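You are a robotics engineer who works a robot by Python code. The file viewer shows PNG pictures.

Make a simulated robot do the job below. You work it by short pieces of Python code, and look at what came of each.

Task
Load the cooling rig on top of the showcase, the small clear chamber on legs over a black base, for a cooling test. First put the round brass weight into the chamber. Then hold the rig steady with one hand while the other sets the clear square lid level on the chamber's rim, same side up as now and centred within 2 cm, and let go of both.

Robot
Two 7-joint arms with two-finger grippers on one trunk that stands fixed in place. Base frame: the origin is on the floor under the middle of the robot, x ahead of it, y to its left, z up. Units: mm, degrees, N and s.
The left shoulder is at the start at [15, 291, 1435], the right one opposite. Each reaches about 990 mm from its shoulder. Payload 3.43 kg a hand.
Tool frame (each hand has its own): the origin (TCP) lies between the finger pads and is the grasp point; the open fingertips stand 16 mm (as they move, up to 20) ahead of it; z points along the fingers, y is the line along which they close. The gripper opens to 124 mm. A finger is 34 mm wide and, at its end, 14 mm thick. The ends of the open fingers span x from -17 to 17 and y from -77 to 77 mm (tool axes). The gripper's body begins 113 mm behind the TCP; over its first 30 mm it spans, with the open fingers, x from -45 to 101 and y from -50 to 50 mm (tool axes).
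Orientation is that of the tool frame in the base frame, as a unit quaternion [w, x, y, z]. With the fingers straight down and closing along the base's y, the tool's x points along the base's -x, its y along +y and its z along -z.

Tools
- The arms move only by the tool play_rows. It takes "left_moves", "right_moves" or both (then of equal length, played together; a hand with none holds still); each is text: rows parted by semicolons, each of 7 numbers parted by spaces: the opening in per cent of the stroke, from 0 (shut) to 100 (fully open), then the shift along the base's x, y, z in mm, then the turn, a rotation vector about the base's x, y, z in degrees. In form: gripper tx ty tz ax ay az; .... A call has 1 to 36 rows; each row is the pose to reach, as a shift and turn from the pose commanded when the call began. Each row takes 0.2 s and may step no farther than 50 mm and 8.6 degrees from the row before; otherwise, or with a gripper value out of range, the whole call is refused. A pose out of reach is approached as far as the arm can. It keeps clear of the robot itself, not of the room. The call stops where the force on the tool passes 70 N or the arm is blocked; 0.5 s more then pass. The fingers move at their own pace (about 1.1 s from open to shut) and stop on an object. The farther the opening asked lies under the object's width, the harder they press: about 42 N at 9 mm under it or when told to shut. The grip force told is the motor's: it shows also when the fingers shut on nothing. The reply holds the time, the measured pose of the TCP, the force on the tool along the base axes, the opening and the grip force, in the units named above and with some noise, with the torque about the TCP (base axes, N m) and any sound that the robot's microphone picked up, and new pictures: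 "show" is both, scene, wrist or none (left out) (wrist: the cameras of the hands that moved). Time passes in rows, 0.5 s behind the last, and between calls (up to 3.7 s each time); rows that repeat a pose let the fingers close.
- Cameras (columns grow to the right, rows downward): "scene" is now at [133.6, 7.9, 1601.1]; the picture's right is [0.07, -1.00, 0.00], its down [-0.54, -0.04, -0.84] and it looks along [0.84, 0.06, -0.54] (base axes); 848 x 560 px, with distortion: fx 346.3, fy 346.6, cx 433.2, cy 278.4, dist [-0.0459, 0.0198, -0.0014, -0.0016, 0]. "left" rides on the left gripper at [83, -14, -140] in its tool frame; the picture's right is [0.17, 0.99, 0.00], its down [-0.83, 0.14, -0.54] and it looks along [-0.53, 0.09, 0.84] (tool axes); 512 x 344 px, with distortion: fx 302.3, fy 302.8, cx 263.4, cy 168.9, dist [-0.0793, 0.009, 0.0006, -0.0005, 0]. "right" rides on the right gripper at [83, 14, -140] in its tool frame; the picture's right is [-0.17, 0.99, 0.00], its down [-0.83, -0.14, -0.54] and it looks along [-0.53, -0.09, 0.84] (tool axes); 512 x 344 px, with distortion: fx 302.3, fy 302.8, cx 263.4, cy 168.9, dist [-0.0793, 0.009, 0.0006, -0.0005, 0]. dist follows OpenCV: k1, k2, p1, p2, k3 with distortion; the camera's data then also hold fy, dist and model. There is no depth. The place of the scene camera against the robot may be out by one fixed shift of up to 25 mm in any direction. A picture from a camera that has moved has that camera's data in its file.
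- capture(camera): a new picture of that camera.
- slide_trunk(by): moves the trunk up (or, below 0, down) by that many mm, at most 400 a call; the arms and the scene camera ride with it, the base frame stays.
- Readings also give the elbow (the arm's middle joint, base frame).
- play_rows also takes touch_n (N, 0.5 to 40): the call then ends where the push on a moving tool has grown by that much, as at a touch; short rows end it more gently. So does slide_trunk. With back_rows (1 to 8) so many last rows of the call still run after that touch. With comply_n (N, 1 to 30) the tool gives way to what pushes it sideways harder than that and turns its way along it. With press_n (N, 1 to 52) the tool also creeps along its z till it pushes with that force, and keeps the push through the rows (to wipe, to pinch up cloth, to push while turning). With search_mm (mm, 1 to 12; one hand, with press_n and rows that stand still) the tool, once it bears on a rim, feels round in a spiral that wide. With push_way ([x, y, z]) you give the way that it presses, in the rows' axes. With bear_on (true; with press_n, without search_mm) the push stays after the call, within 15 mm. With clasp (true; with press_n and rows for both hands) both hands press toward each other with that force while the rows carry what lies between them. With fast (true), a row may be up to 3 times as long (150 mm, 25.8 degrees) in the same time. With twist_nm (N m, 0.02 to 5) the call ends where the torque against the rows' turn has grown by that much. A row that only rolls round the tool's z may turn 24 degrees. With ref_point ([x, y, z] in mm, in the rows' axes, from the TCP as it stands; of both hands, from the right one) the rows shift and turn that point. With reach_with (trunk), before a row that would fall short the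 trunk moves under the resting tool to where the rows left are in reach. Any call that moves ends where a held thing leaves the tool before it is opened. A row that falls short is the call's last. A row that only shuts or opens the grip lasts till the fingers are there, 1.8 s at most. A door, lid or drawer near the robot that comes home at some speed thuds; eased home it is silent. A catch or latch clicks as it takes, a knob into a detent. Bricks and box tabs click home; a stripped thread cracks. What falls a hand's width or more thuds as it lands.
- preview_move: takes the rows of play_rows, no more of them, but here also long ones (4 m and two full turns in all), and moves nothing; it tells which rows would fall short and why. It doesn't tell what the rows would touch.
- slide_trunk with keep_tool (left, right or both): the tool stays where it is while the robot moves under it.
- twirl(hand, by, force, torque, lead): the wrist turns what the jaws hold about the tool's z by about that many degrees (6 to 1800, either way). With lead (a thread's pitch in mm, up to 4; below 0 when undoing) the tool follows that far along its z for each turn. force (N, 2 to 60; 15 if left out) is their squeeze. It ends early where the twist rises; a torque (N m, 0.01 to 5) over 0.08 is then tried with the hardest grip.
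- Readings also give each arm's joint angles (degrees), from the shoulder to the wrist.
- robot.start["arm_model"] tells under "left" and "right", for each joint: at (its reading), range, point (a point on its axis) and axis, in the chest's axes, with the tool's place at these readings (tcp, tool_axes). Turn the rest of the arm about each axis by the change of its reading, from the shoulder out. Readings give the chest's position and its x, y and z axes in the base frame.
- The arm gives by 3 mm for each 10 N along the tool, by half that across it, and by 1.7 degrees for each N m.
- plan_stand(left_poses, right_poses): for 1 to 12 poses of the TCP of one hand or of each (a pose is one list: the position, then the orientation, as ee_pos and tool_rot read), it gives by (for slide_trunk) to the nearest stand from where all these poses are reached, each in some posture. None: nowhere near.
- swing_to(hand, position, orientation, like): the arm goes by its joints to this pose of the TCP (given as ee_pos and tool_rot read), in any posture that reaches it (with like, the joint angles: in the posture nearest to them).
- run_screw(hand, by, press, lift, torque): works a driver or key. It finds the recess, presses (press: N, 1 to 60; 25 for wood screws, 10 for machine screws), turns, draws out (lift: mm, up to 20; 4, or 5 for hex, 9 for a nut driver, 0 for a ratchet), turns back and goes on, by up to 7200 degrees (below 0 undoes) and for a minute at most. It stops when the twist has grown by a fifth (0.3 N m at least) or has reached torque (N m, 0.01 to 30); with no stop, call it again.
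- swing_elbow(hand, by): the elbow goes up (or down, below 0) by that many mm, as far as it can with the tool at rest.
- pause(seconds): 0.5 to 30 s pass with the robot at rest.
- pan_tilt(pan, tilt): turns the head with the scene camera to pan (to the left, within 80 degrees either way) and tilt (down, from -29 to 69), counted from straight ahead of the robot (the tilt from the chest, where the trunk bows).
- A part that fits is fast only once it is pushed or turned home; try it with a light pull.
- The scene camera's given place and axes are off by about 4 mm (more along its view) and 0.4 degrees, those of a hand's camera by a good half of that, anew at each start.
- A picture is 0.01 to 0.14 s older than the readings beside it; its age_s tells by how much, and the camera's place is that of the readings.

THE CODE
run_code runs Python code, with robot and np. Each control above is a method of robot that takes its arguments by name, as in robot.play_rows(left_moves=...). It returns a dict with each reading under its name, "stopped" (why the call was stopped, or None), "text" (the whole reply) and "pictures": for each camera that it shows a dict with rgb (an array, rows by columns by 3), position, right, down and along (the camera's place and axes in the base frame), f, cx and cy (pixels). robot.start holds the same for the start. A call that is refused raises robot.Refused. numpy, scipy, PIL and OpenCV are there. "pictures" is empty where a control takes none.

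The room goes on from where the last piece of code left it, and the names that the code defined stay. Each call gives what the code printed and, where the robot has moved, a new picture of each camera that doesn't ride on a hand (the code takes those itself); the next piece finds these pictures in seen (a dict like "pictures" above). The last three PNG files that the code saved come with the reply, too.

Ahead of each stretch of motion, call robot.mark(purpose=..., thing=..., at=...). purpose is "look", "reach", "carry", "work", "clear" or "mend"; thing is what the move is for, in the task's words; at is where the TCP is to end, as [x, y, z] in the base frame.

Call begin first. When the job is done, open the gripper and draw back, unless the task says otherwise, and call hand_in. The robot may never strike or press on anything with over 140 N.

Request:
begin()

```text
The code runs in /workdir/runs/start0.
clock: 0.0
left_ee_pos: [556.6, 291.3, 1335.4]
left_tool_rot: [0.0, 0.0, 1.0, 0.0]
left_wrist_force: [0.1, 0.9, -0.2]
left_moment: [0.0, -0.01, 0.02]
left_finger_gap: 124.2
left_finger_force: 0.0
left_joint angles: [139.0, 25.0, -122.4, 80.4, -83.7, 36.8, 137.2]
left_elbow: [305.6, 429.5, 1649.1]
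right_ee_pos: [347.5, -68.8, 1642.1]
right_tool_rot: [0.0, 0.001, 1.0, 0.001]
right_wrist_force: [0.2, -0.3, 0.4]
right_moment: [-0.02, 0.02, -0.02]
right_finger_gap: 124.0
right_finger_force: 0.1
right_joint angles: [166.1, 8.0, -126.5, 71.5, 67.8, 115.2, -64.2]
right_elbow: [185.3, -318.4, 1778.7]
trunk travel left (down, up): [-579.0, 12.0]
chest position: [-5.0, -0.5, 1438.8]
chest axes: [[0.9863, 0.0004, -0.1648], [-0.0004, 1.0, 0.0], [0.1648, 0.0001, 0.9863]]
head pan, tilt: [4.0, 33.0]
at 0 s; pictures: scene
```

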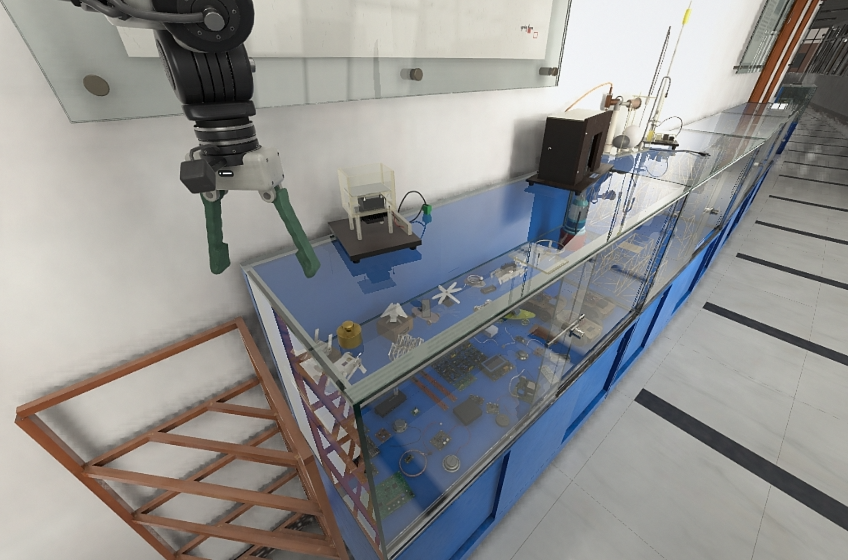

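```python
from PIL import Image
import cv2, json
print(robot.start.keys())
print(robot.start['arm_model'])
pics={}
for c in ['scene','left','right']:
    r=robot.capture(camera=c)
    pics[c]=r['pictures'][c]
    print({k:v for k,v in pics[c].items() if k!='rgb'})
def crop(p,box,s,name):
    im=Image.fromarray(np.asarray(p['rgb']).astype(np.uint8)).crop(box)
    im=im.resize((int(im.width*s),int(im.height*s)),Image.BICUBIC); im.save(name)
crop(pics['scene'],(230,140,530,420),4,'a.png')
crop(pics['left'],(0,0,512,344),2,'b.png')
crop(pics['right'],(0,0,512,344),2,'c.png')
```

```text
dict_keys(['stopped', 'text', 'clock', 'left_ee_pos', 'left_tool_rot', 'left_wrist_force', 'left_moment', 'left_finger_gap', 'left_finger_force', 'left_joint angles', 'left_elbow', 'right_ee_pos', 'right_tool_rot', 'right_wrist_force', 'right_moment', 'right_finger_gap', 'right_finger_force', 'right_joint angles', 'right_elbow', 'trunk travel left (down, up)', 'chest position', 'chest axes', 'head pan, tilt', 'pictures', 'arm_model'])
{'left': {'at': [138.96, 24.98, -122.41, 80.4, -83.65, 36.83, 137.19], 'range': [[-66.0, 170.0], [-23.0, 147.0], [-147.0, 147.0], [2.0, 144.0], [-84.0, 84.0], [-115.0, 115.0], [-172.0, 172.0]], 'point': [[20.0, 216.0, 0.0], [20.0, 291.0, 0.0], [88.7, 339.7, 78.9], [269.5, 428.9, 260.4], [485.3, 258.3, 291.3], [530.7, 291.0, 233.8], [539.7, 291.0, 179.5]], 'axis': [[0.0, -1.0, 0.0], [-0.7542, 0.0, 0.6566], [-0.5952, -0.4223, -0.6837], [0.4881, 0.4858, -0.7251], [-0.4804, -0.544, -0.6879], [-0.6702, 0.7337, -0.1121], [-0.1648, 0.0001, 0.9863]], 'slides': [False, False, False, False, False, False, False], 'tcp': [571.1, 290.9, -7.9], 'tool_axes': [[-0.9863, 0.0, -0.1648], [0.0001, 1.0, -0.0001], [0.1648, -0.0001, -0.9863]]}, 'right': {'at': [166.08, 7.96, -126.53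, 71.49, 67.79, 115.16, -64.2], 'range': [[-66.0, 170.0], [-23.0, 147.0], [-147.0, 147.0], [2.0, 144.0], [-84.0, 84.0], [-115.0, 115.0], [-172.0, 172.0]], 'point': [[20.0, -216.1, 0.0], [20.0, -291.0, 0.0], [47.5, -307.0, 111.0], [131.1, -318.7, 368.8], [310.6, -135.6, 473.1], [273.8, -70.3, 501.7], [282.8, -70.2, 447.4]], 'axis': [[0.0, -1.0, 0.0], [0.9706, 0.0, -0.2406], [0.2383, -0.1384, 0.9613], [-0.7601, 0.5895, 0.2733], [0.034, -0.3839, 0.9227], [-0.888, -0.4352, -0.1483], [0.1642, 0.0012, -0.9864]], 'slides': [False, False, False, False, False, False, False], 'tcp': [314.0, -70.0, 260.0], 'tool_axes': [[-0.9864, 0.0, -0.1642], [-0.0002, 1.0, 0.0012], [0.1642, 0.0012, -0.9864]]}}
{'position': array([ 133.6,    7.9, 1601.1]), 'right': array([ 0.0708, -0.9975,  0.    ]), 'down': array([-0.5431, -0.0385, -0.8388]), 'along': array([ 0.8367,  0.0594, -0.5444]), 'f': 346.3, 'cx': 433.2, 'cy': 278.4, 'fy': 346.6, 'dist': array([-0.0459,  0.0198, -0.0014, -0.0016,  0.    ]), 'model': 'radial', 'age_s': 0.098}
{'position': array([ 475. ,  278.9, 1474.7]), 'right': array([-1.655e-01,  9.862e-01,  7.000e-04]), 'down': array([0.8306, 0.1391, 0.5393]), 'along': array([ 0.5318,  0.0898, -0.8421]), 'f': 302.3, 'cx': 263.4, 'cy': 168.9, 'fy': 302.8, 'dist': array([-0.0793,  0.009 ,  0.0006, -0.0005,  0.    ]), 'model': 'radial', 'age_s': 0.086}
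{'position': array([ 266.6,  -56.5, 1782. ]), 'right': array([0.1633, 0.9865, 0.0016]), 'down': array([ 0.8314, -0.1385,  0.5381]), 'along': array([ 0.5311, -0.0866, -0.8428]), 'f': 302.3, 'cx': 263.4, 'cy': 168.9, 'fy': 302.8, 'dist': array([-0.0793,  0.009 ,  0.0006, -0.0005,  0.    ]), 'model': 'radial', 'age_s': 0.077}
at 0 s; pictures: a.png, b.png, c.png
```

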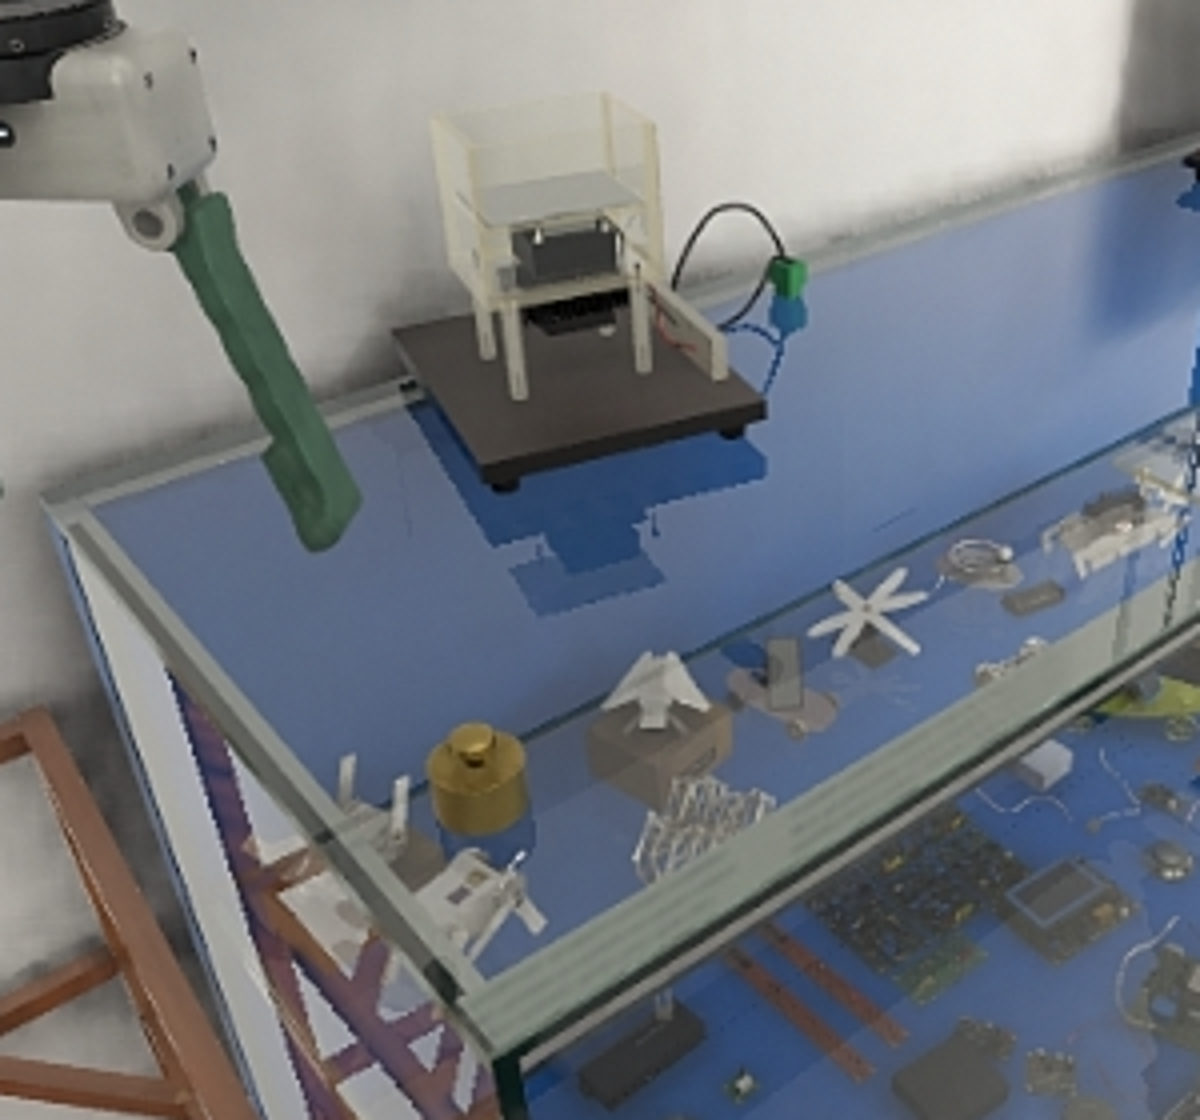

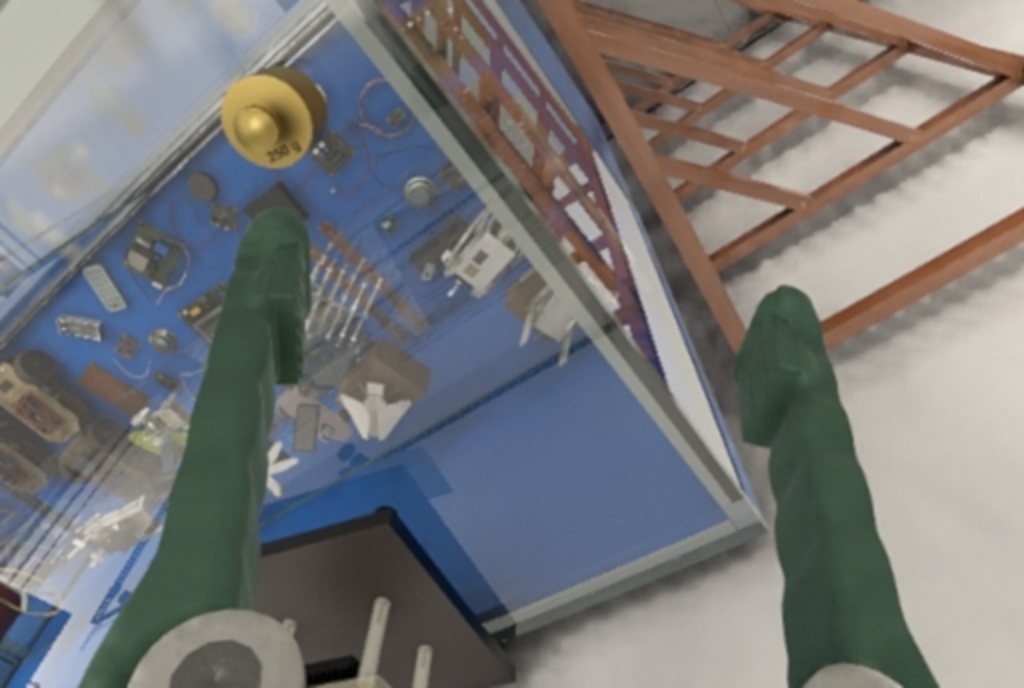

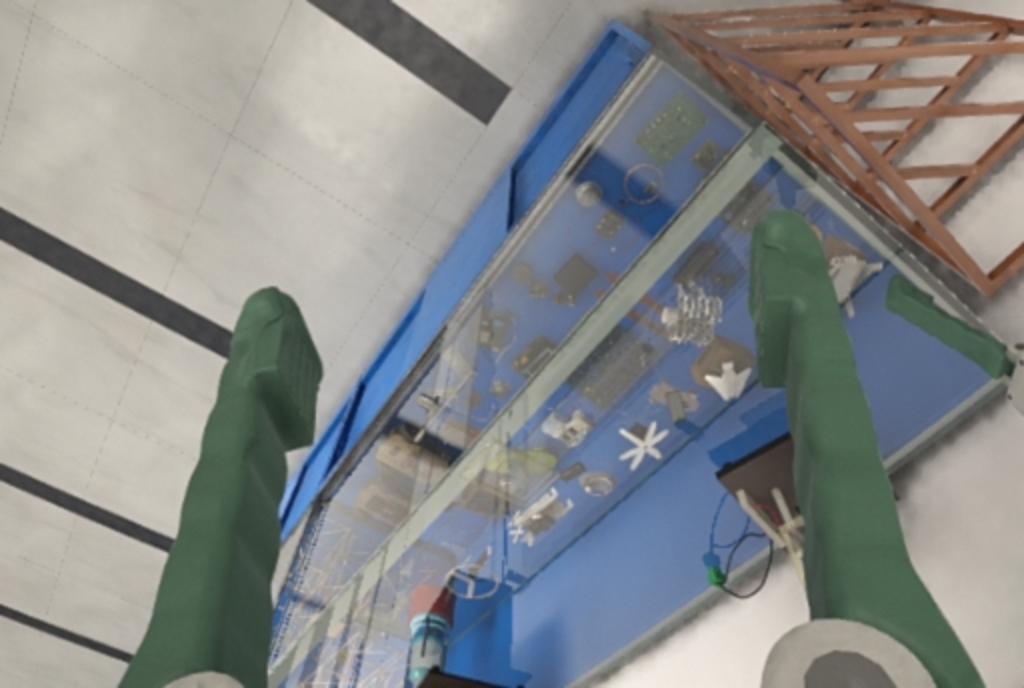

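```python
def K(p): return np.array([[p['f'],0,p['cx']],[0,p['fy'],p['cy']],[0,0,1.]])
def Rm(p): return np.array([p['right'],p['down'],p['along']],float)
def ray(p,u,v):
    x=cv2.undistortPointsIter(np.array([[[u,v]]],float),K(p),np.array(p['dist'],float),None,None,(3,50,1e-9))[0,0]
    d=Rm(p).T@np.array([x[0],x[1],1]); return np.array(p['position'],float),d/np.linalg.norm(d)
def proj(p,P):
    P=np.atleast_2d(P).astype(float); q=(P-p['position'])@Rm(p).T
    return cv2.projectPoints(q,np.zeros(3),np.zeros(3),K(p),np.array(p['dist'],float))[0][:,0]
def tri(*obs):
    A=np.zeros((3,3));b=np.zeros(3);rs=[ray(*o) for o in obs]
    for o,d in rs:
        M=np.eye(3)-np.outer(d,d);A+=M;b+=M@o
    P=np.linalg.solve(A,b)
    return P.round(1),[round(float(np.linalg.norm(np.cross(P-o,d))),1) for o,d in rs]
def onz(p,u,v,z):
    o,d=ray(p,u,v); return (o+d*(z-o[2])/d[2]).round(1)
S,L,Rr=pics['scene'],pics['left'],pics['right']
def sc(x,y): return (S,230+x/4-.5,140+y/4-.5)
def lc(x,y): return (L,x/2-.5,y/2-.5)
def rc(x,y): return (Rr,x/2-.5,y/2-.5)
print('knob',tri(sc(472,738),lc(255,125)))
print('tab',tri(sc(785,672),lc(306,427),rc(676,405)))
print('base corner',tri(sc(484,467),lc(388,517)))
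print('base corner R',tri(sc(766,402),rc(717,475)))
print('case corner',tri(sc(42,497),lc(765,530)))
print('case corner near',tri(sc(497,1055),rc(765,122)))
print('star',tri(sc(868,610),rc(643,443)))
def avg(cam,n=8):
    ps=[robot.capture(camera=cam)['pictures'][cam] for i in range(n)]
    p=dict(ps[-1]); p['rgb']=np.mean([np.asarray(q['rgb'],float) for q in ps],0); return p
S=avg('scene');L=avg('left');Rr=avg('right')
crop(S,(370,255,490,355),9,'a.png')
crop(L,(80,140,240,280),7,'b.png')
crop(Rr,(280,140,410,270),8,'c.png')
```

```text
knob (array([ 549.2,  178.9, 1233.2]), [3.6, 3.6])
tab (array([985. ,  95.2, 934.2]), [4.5, 3.0, 1.7])
base corner (array([ 784.7,  239.7, 1222.1]), [4.8, 4.8])
base corner R (array([ 844.3,   87.7, 1242.8]), [1.4, 1.4])
case corner (array([ 770.2,  492. , 1205.8]), [0.2, 0.2])
case corner near (array([ 429.8,  142.3, 1198.6]), [3.5, 3.5])
star (array([1039.5,   29.5,  961.8]), [0.1, 0.1])
at 0 s; pictures: a.png, b.png, c.png
```

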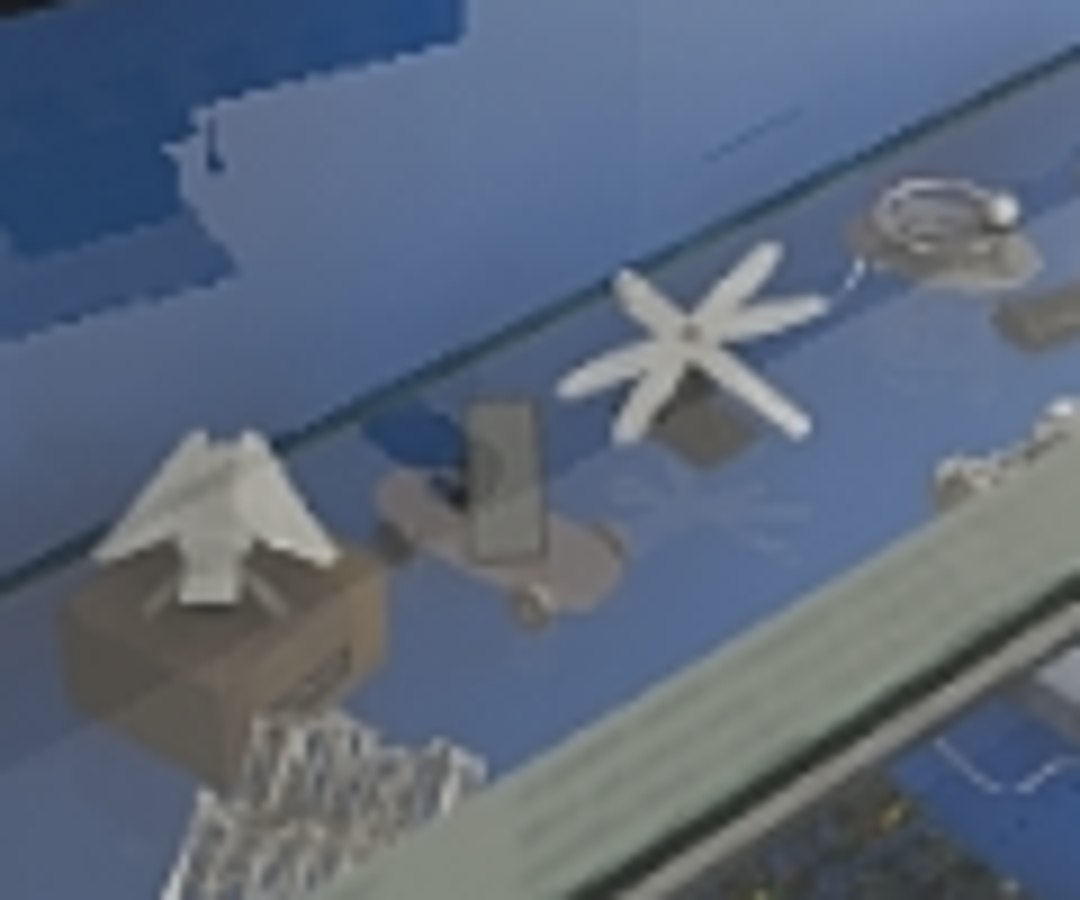

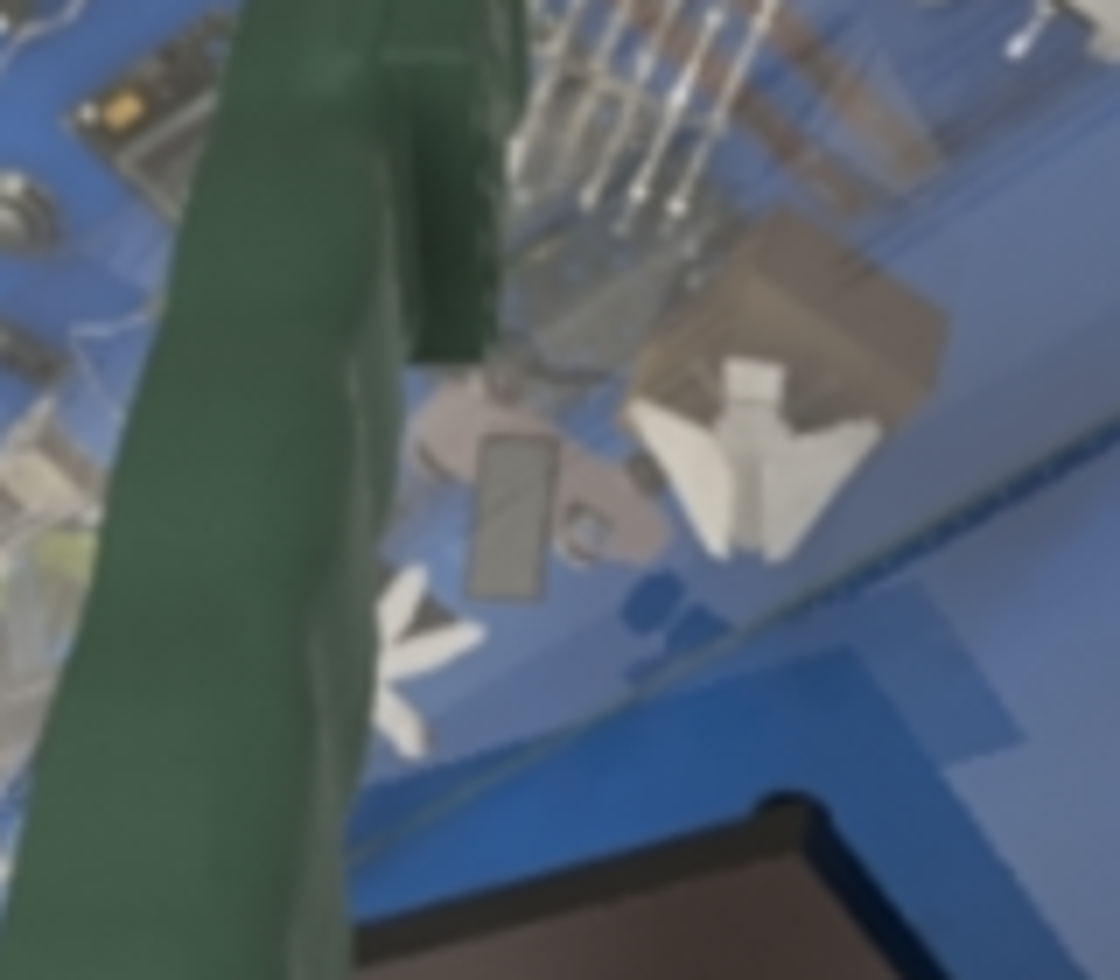

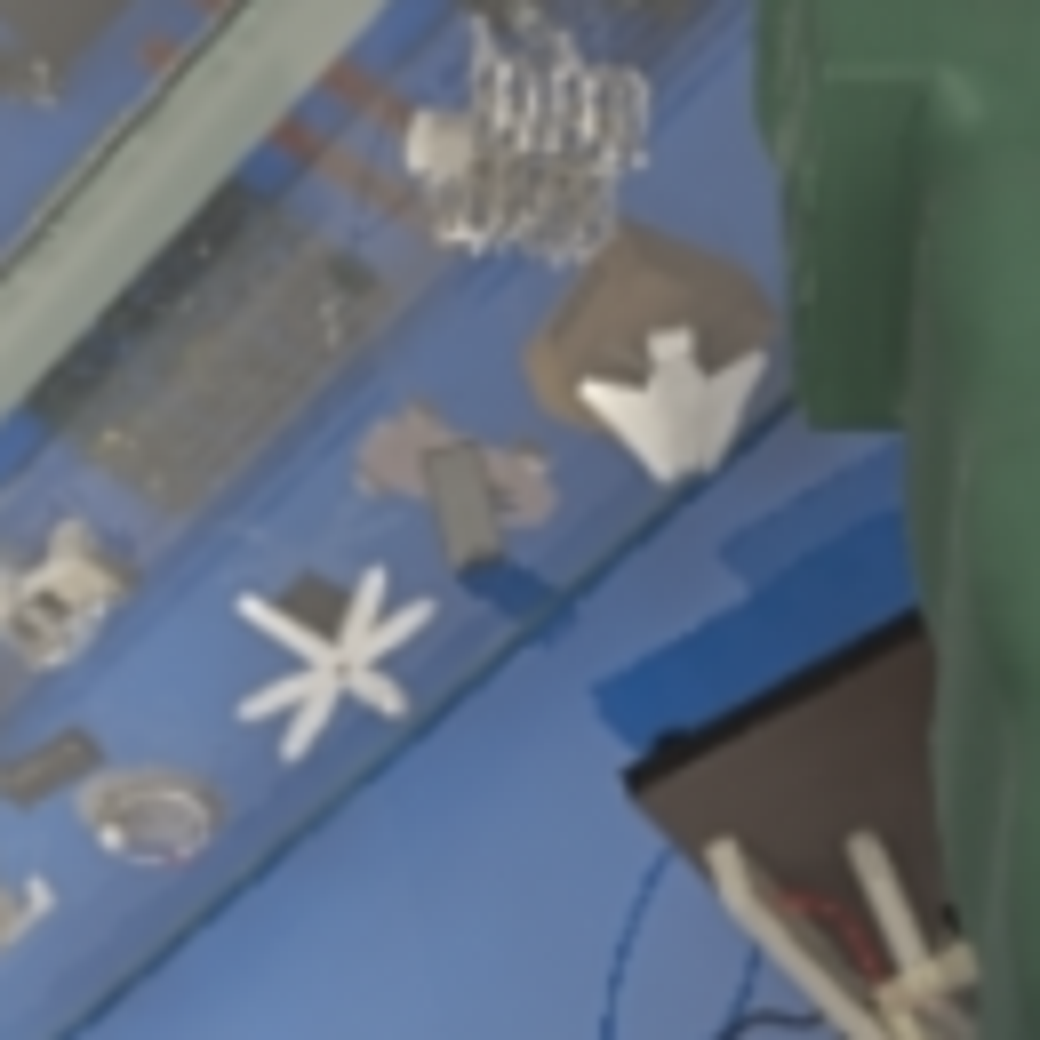

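```python
crop(S,(310,150,450,290),8,'a.png')
crop(S,(420,130,700,330),5,'b.png')
crop(L,(0,200,160,344),7,'c.png')
```

```text
at 0 s; pictures: a.png, b.png, c.png
```

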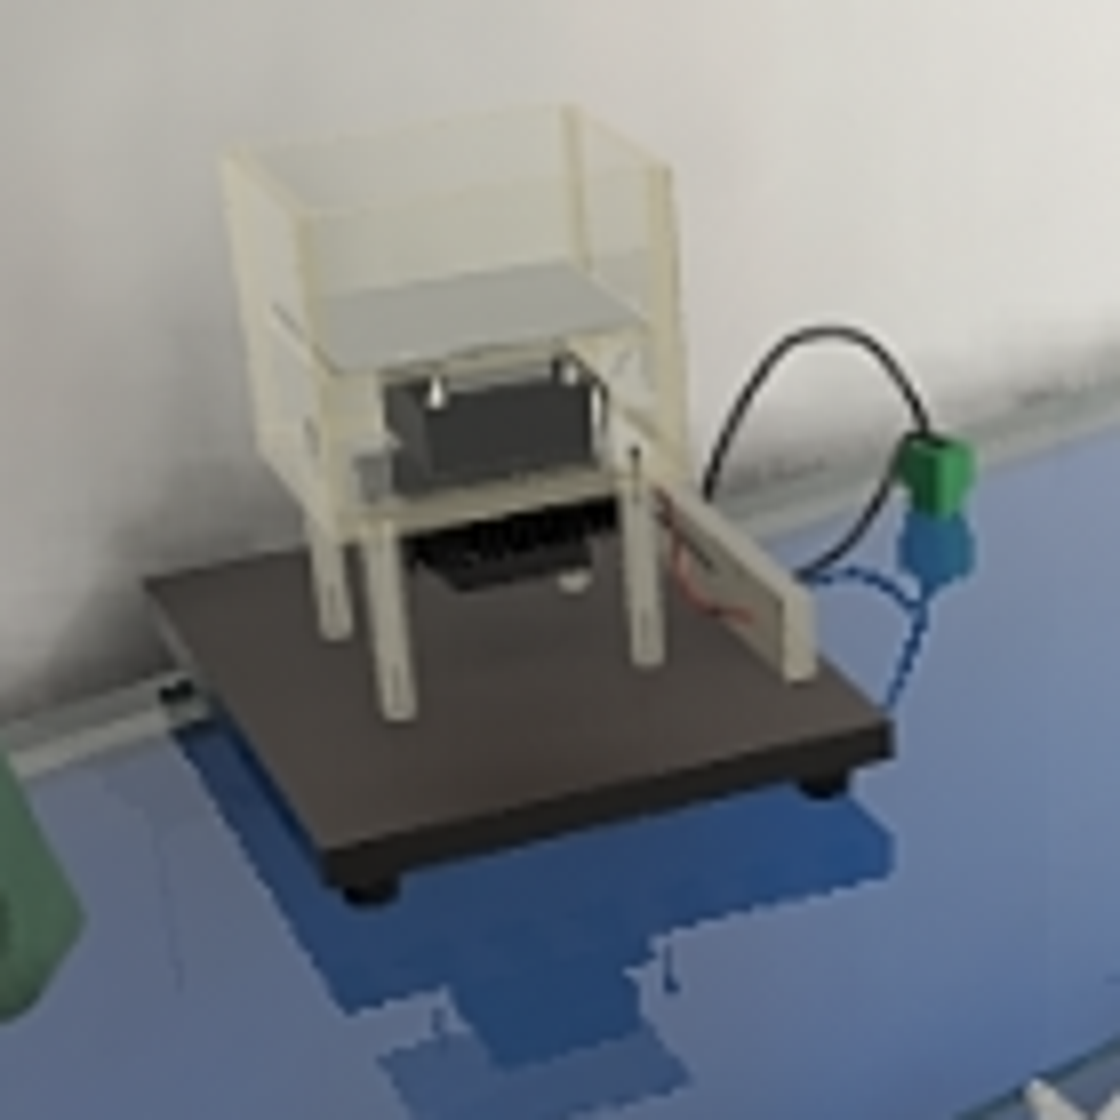

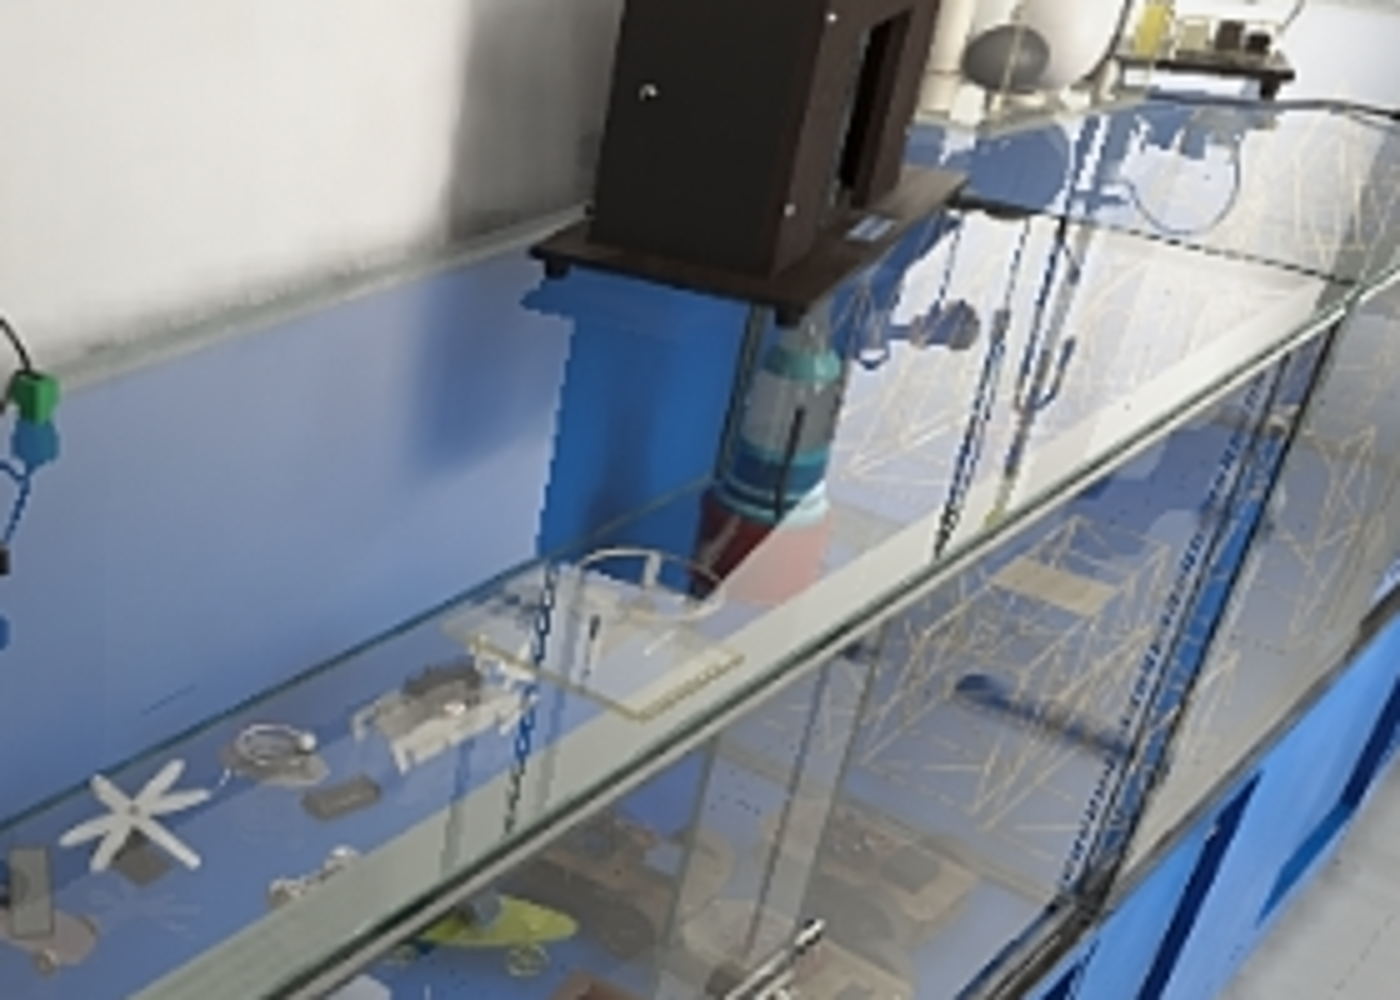

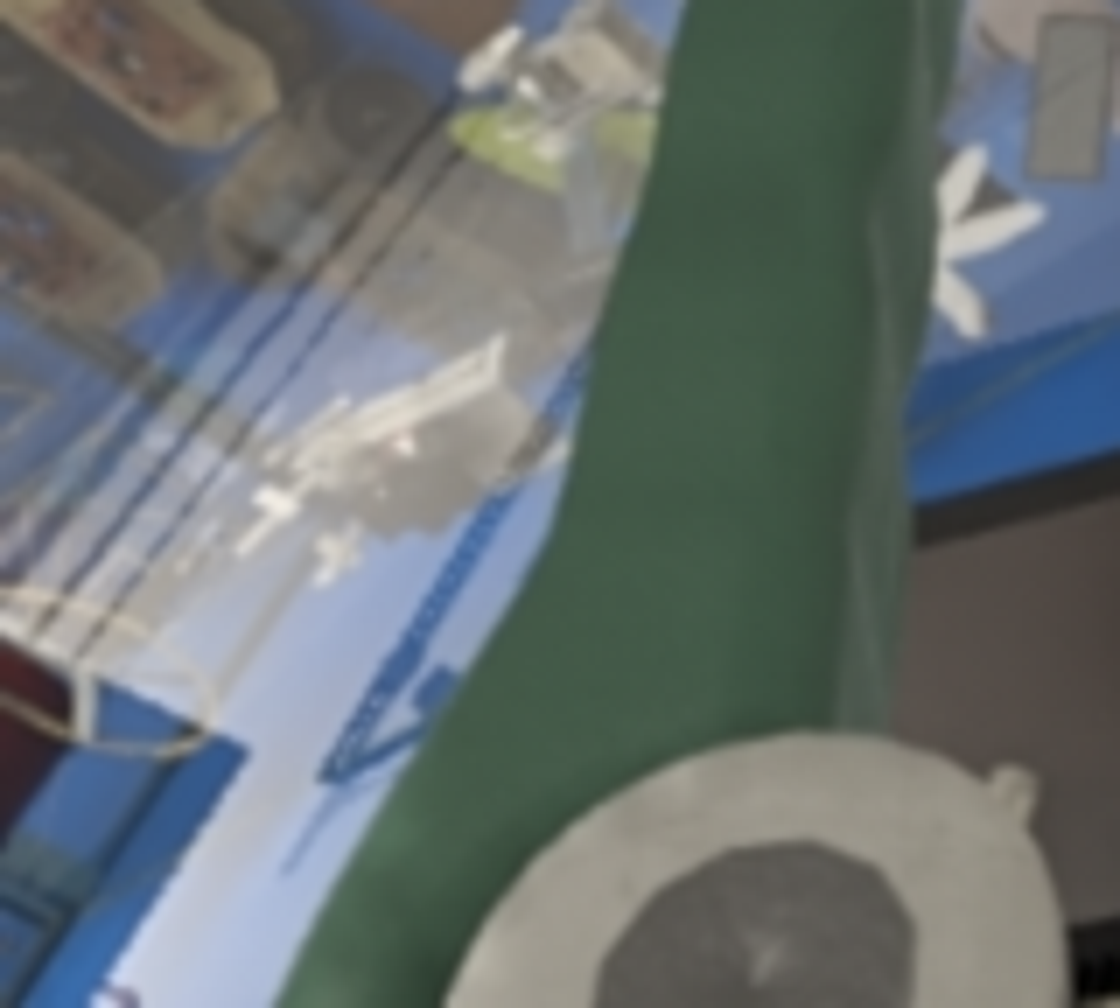

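```python
S=avg('scene',24);Rr=avg('right',24)
crop(S,(500,228,580,288),15,'a.png')
for u,v in [(420+470/5,130+640/5),(420+645/5,130+715/5),(420+743/5,130+655/5)]:
    P=onz(S,u-.5,v-.5,1203);print(P,proj(Rr,P),proj(L,P))
crop(Rr,(190,190,290,280),11,'b.png')
```

```text
[ 848.  -129.5 1203. ] [[271.64212722 237.23939503]] [[-61.78652843 243.75518782]]
[ 786.6 -198.  1203. ] [[241.80433257 223.50212465]] [[-127.32855453  203.7204463 ]]
[ 843.  -254.8 1203. ] [[225.42940482 241.34847865]] [[-142.69896514  228.08351069]]
at 0 s; pictures: a.png, b.png
```

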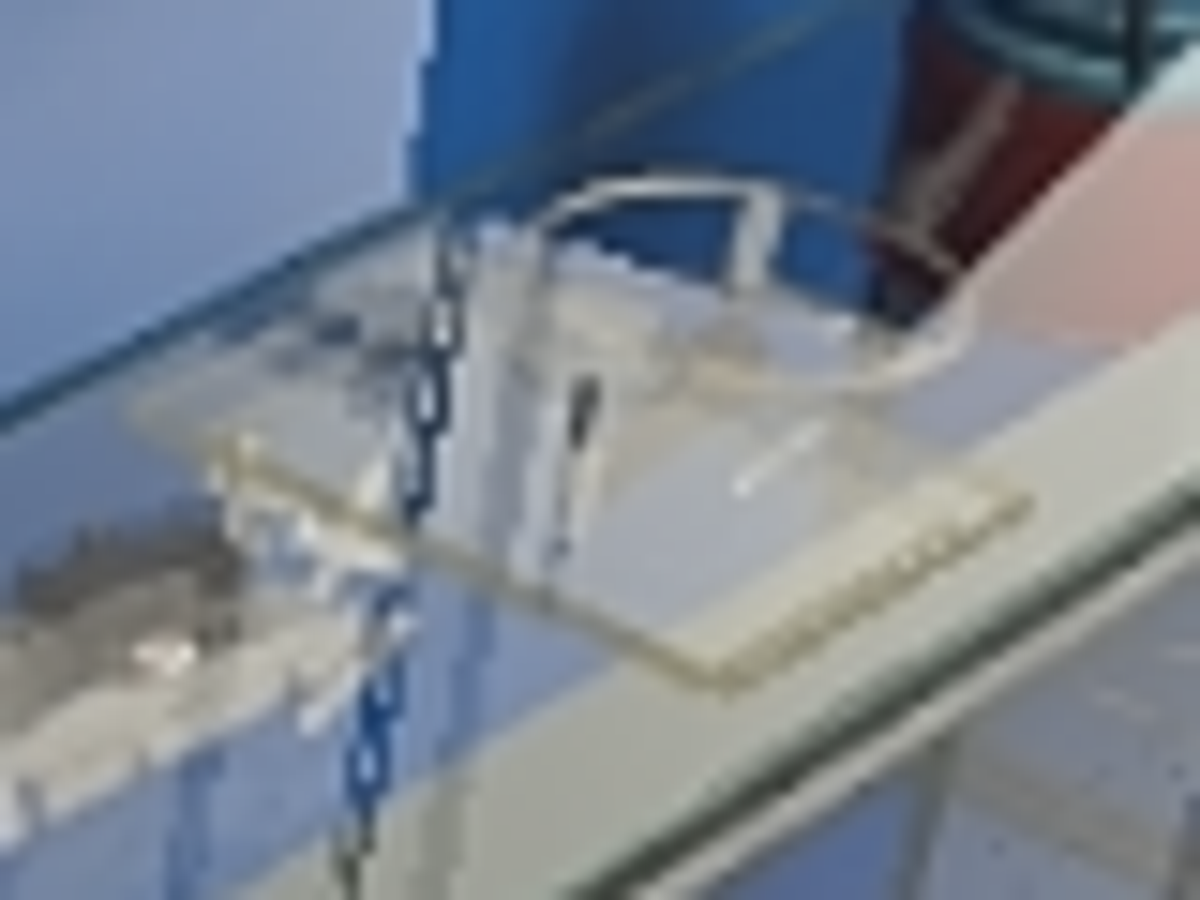

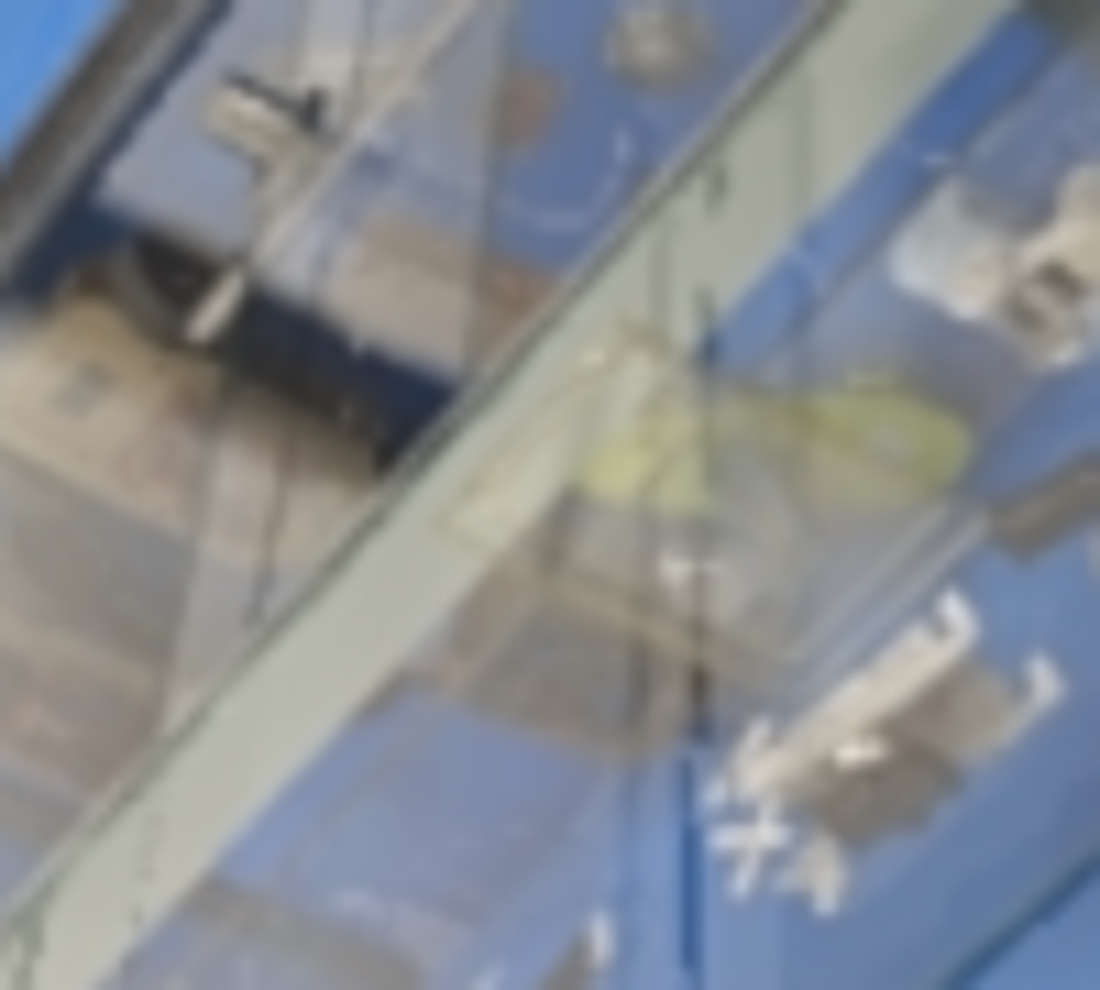

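```python
L=avg('left',16)
def gcrop(p,box,s,name,pts=None,step=10,enh=False):
    a=np.asarray(p['rgb'],np.float32)[box[1]:box[3],box[0]:box[2]]
    if enh:
        lo,hi=np.percentile(a,1),np.percentile(a,99.5);a=(a-lo)/(hi-lo)*255
    a=cv2.resize(a,None,fx=s,fy=s,interpolation=cv2.INTER_CUBIC).clip(0,255).astype(np.uint8).copy()
    if pts is not None:
        for u,v in pts:
            cv2.drawMarker(a,(int(round((u+.5-box[0])*s)),int(round((v+.5-box[1])*s))),(255,0,0),cv2.MARKER_CROSS,10,1)
    Image.fromarray(a).save(name)
tips=np.array([[556.6,291.3+y,1335.4-16] for y in(-77,-62,62,77)])
gcrop(S,(170,130,350,300),6,'a.png',proj(S,tips))
gcrop(S,(290,260,570,520),4,'b.png')
gcrop(Rr,(190,0,490,320),4,'c.png',proj(Rr,tips))
```

```text
at 0 s; pictures: a.png, b.png, c.png
```

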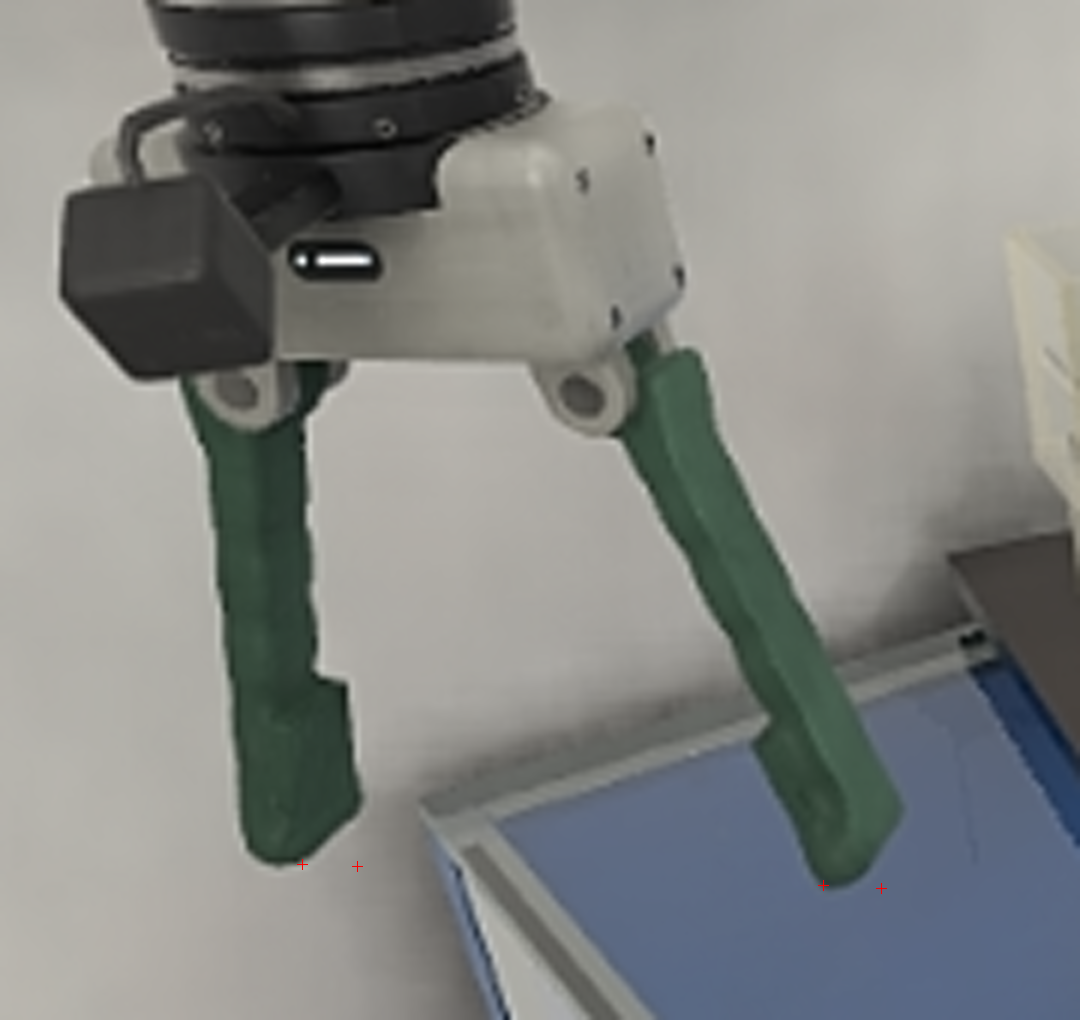

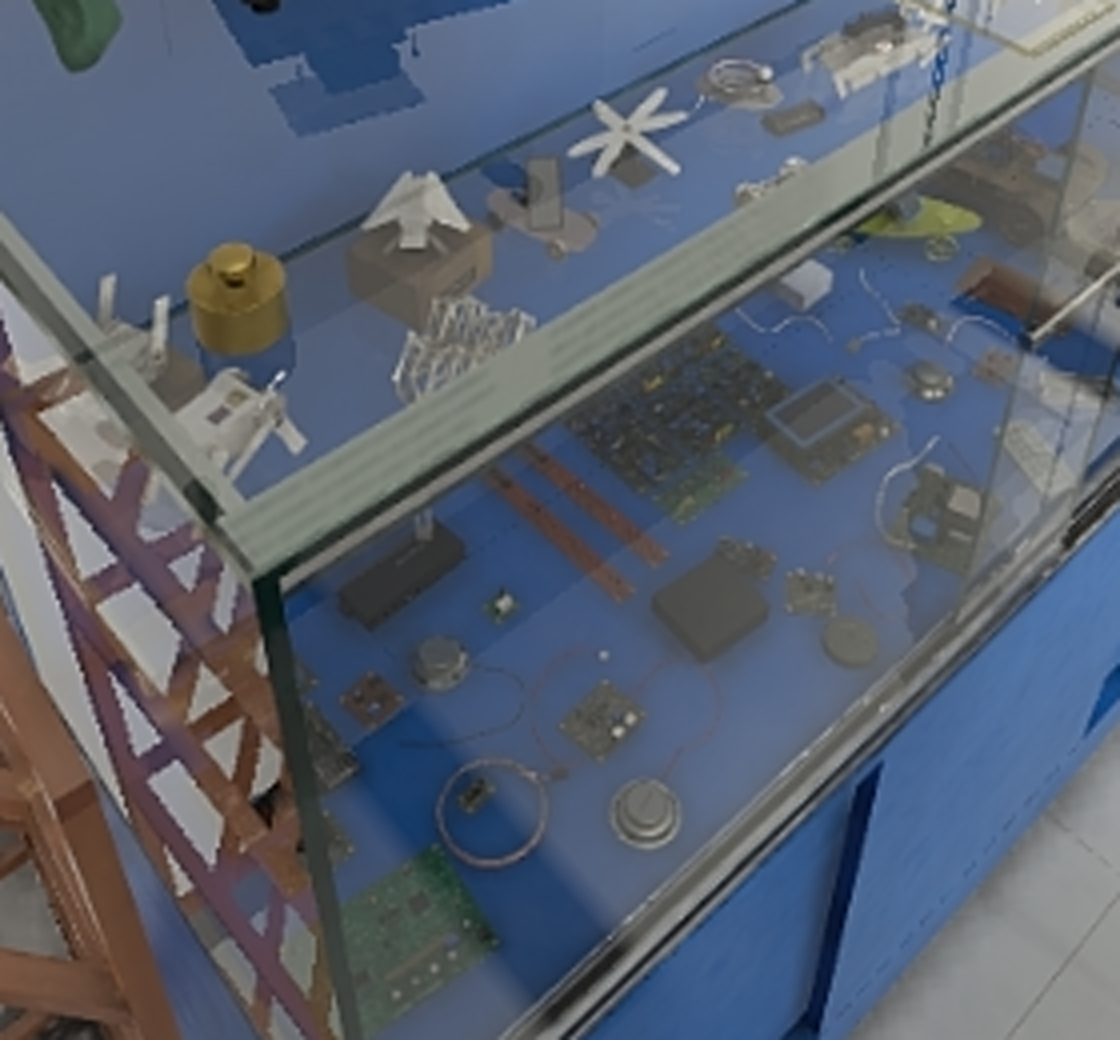

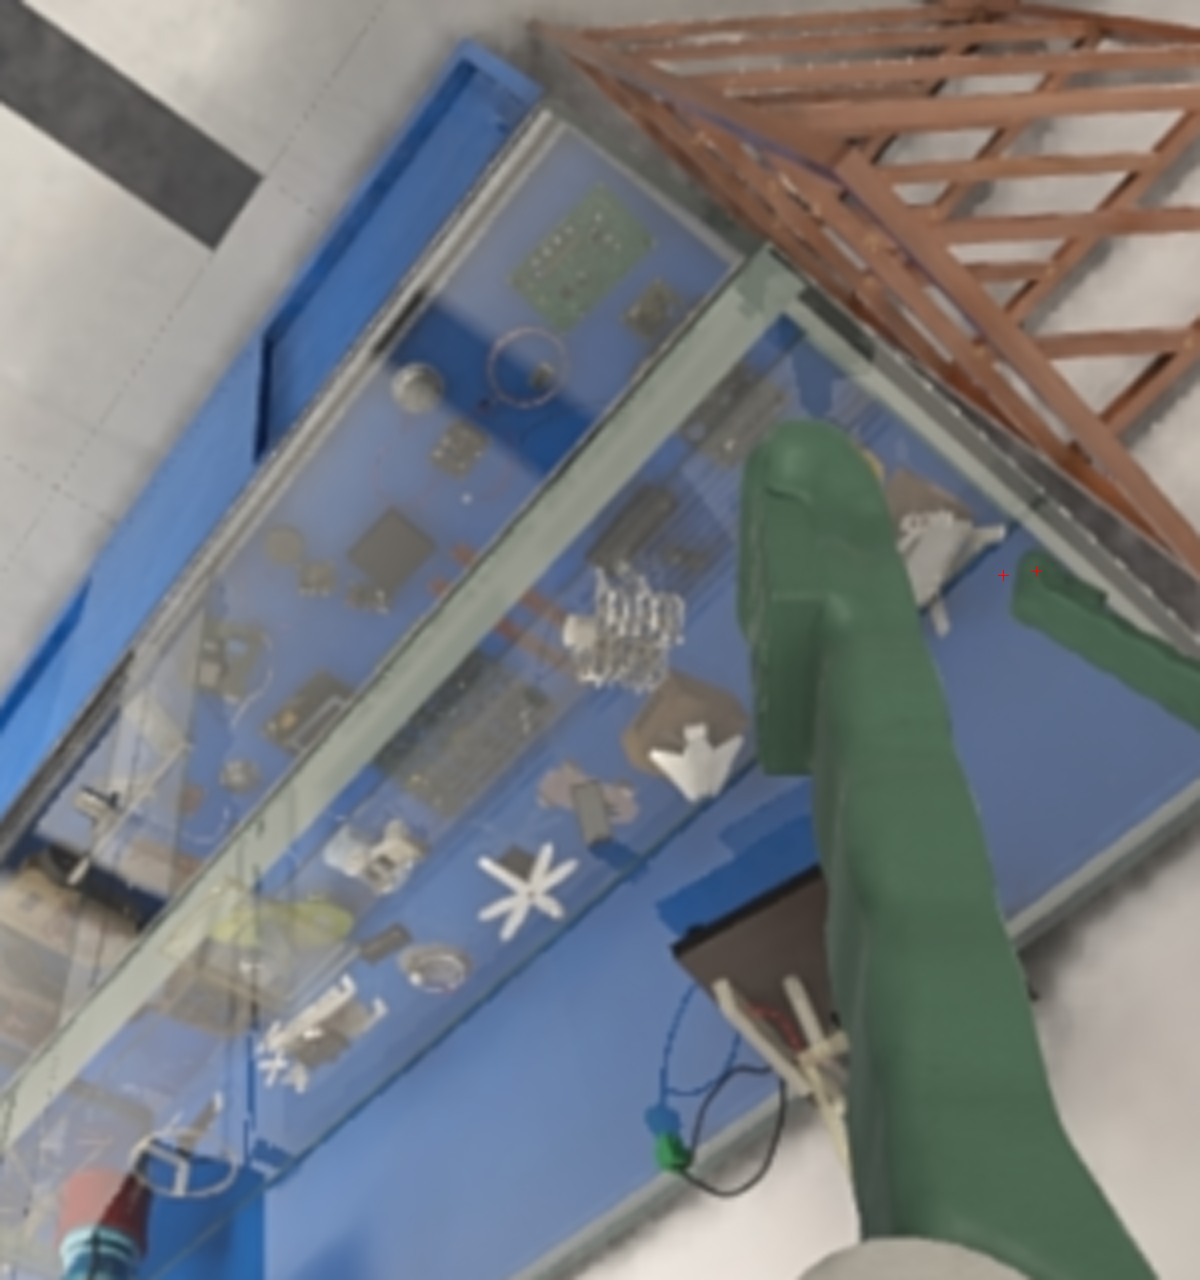

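```python
gcrop(L,(20,0,300,240),4,'a.png')
gcrop(L,(110,180,400,344),4,'b.png')
gcrop(S,(325,310,375,360),16,'c.png')
```

```text
at 0 s; pictures: a.png, b.png, c.png
```

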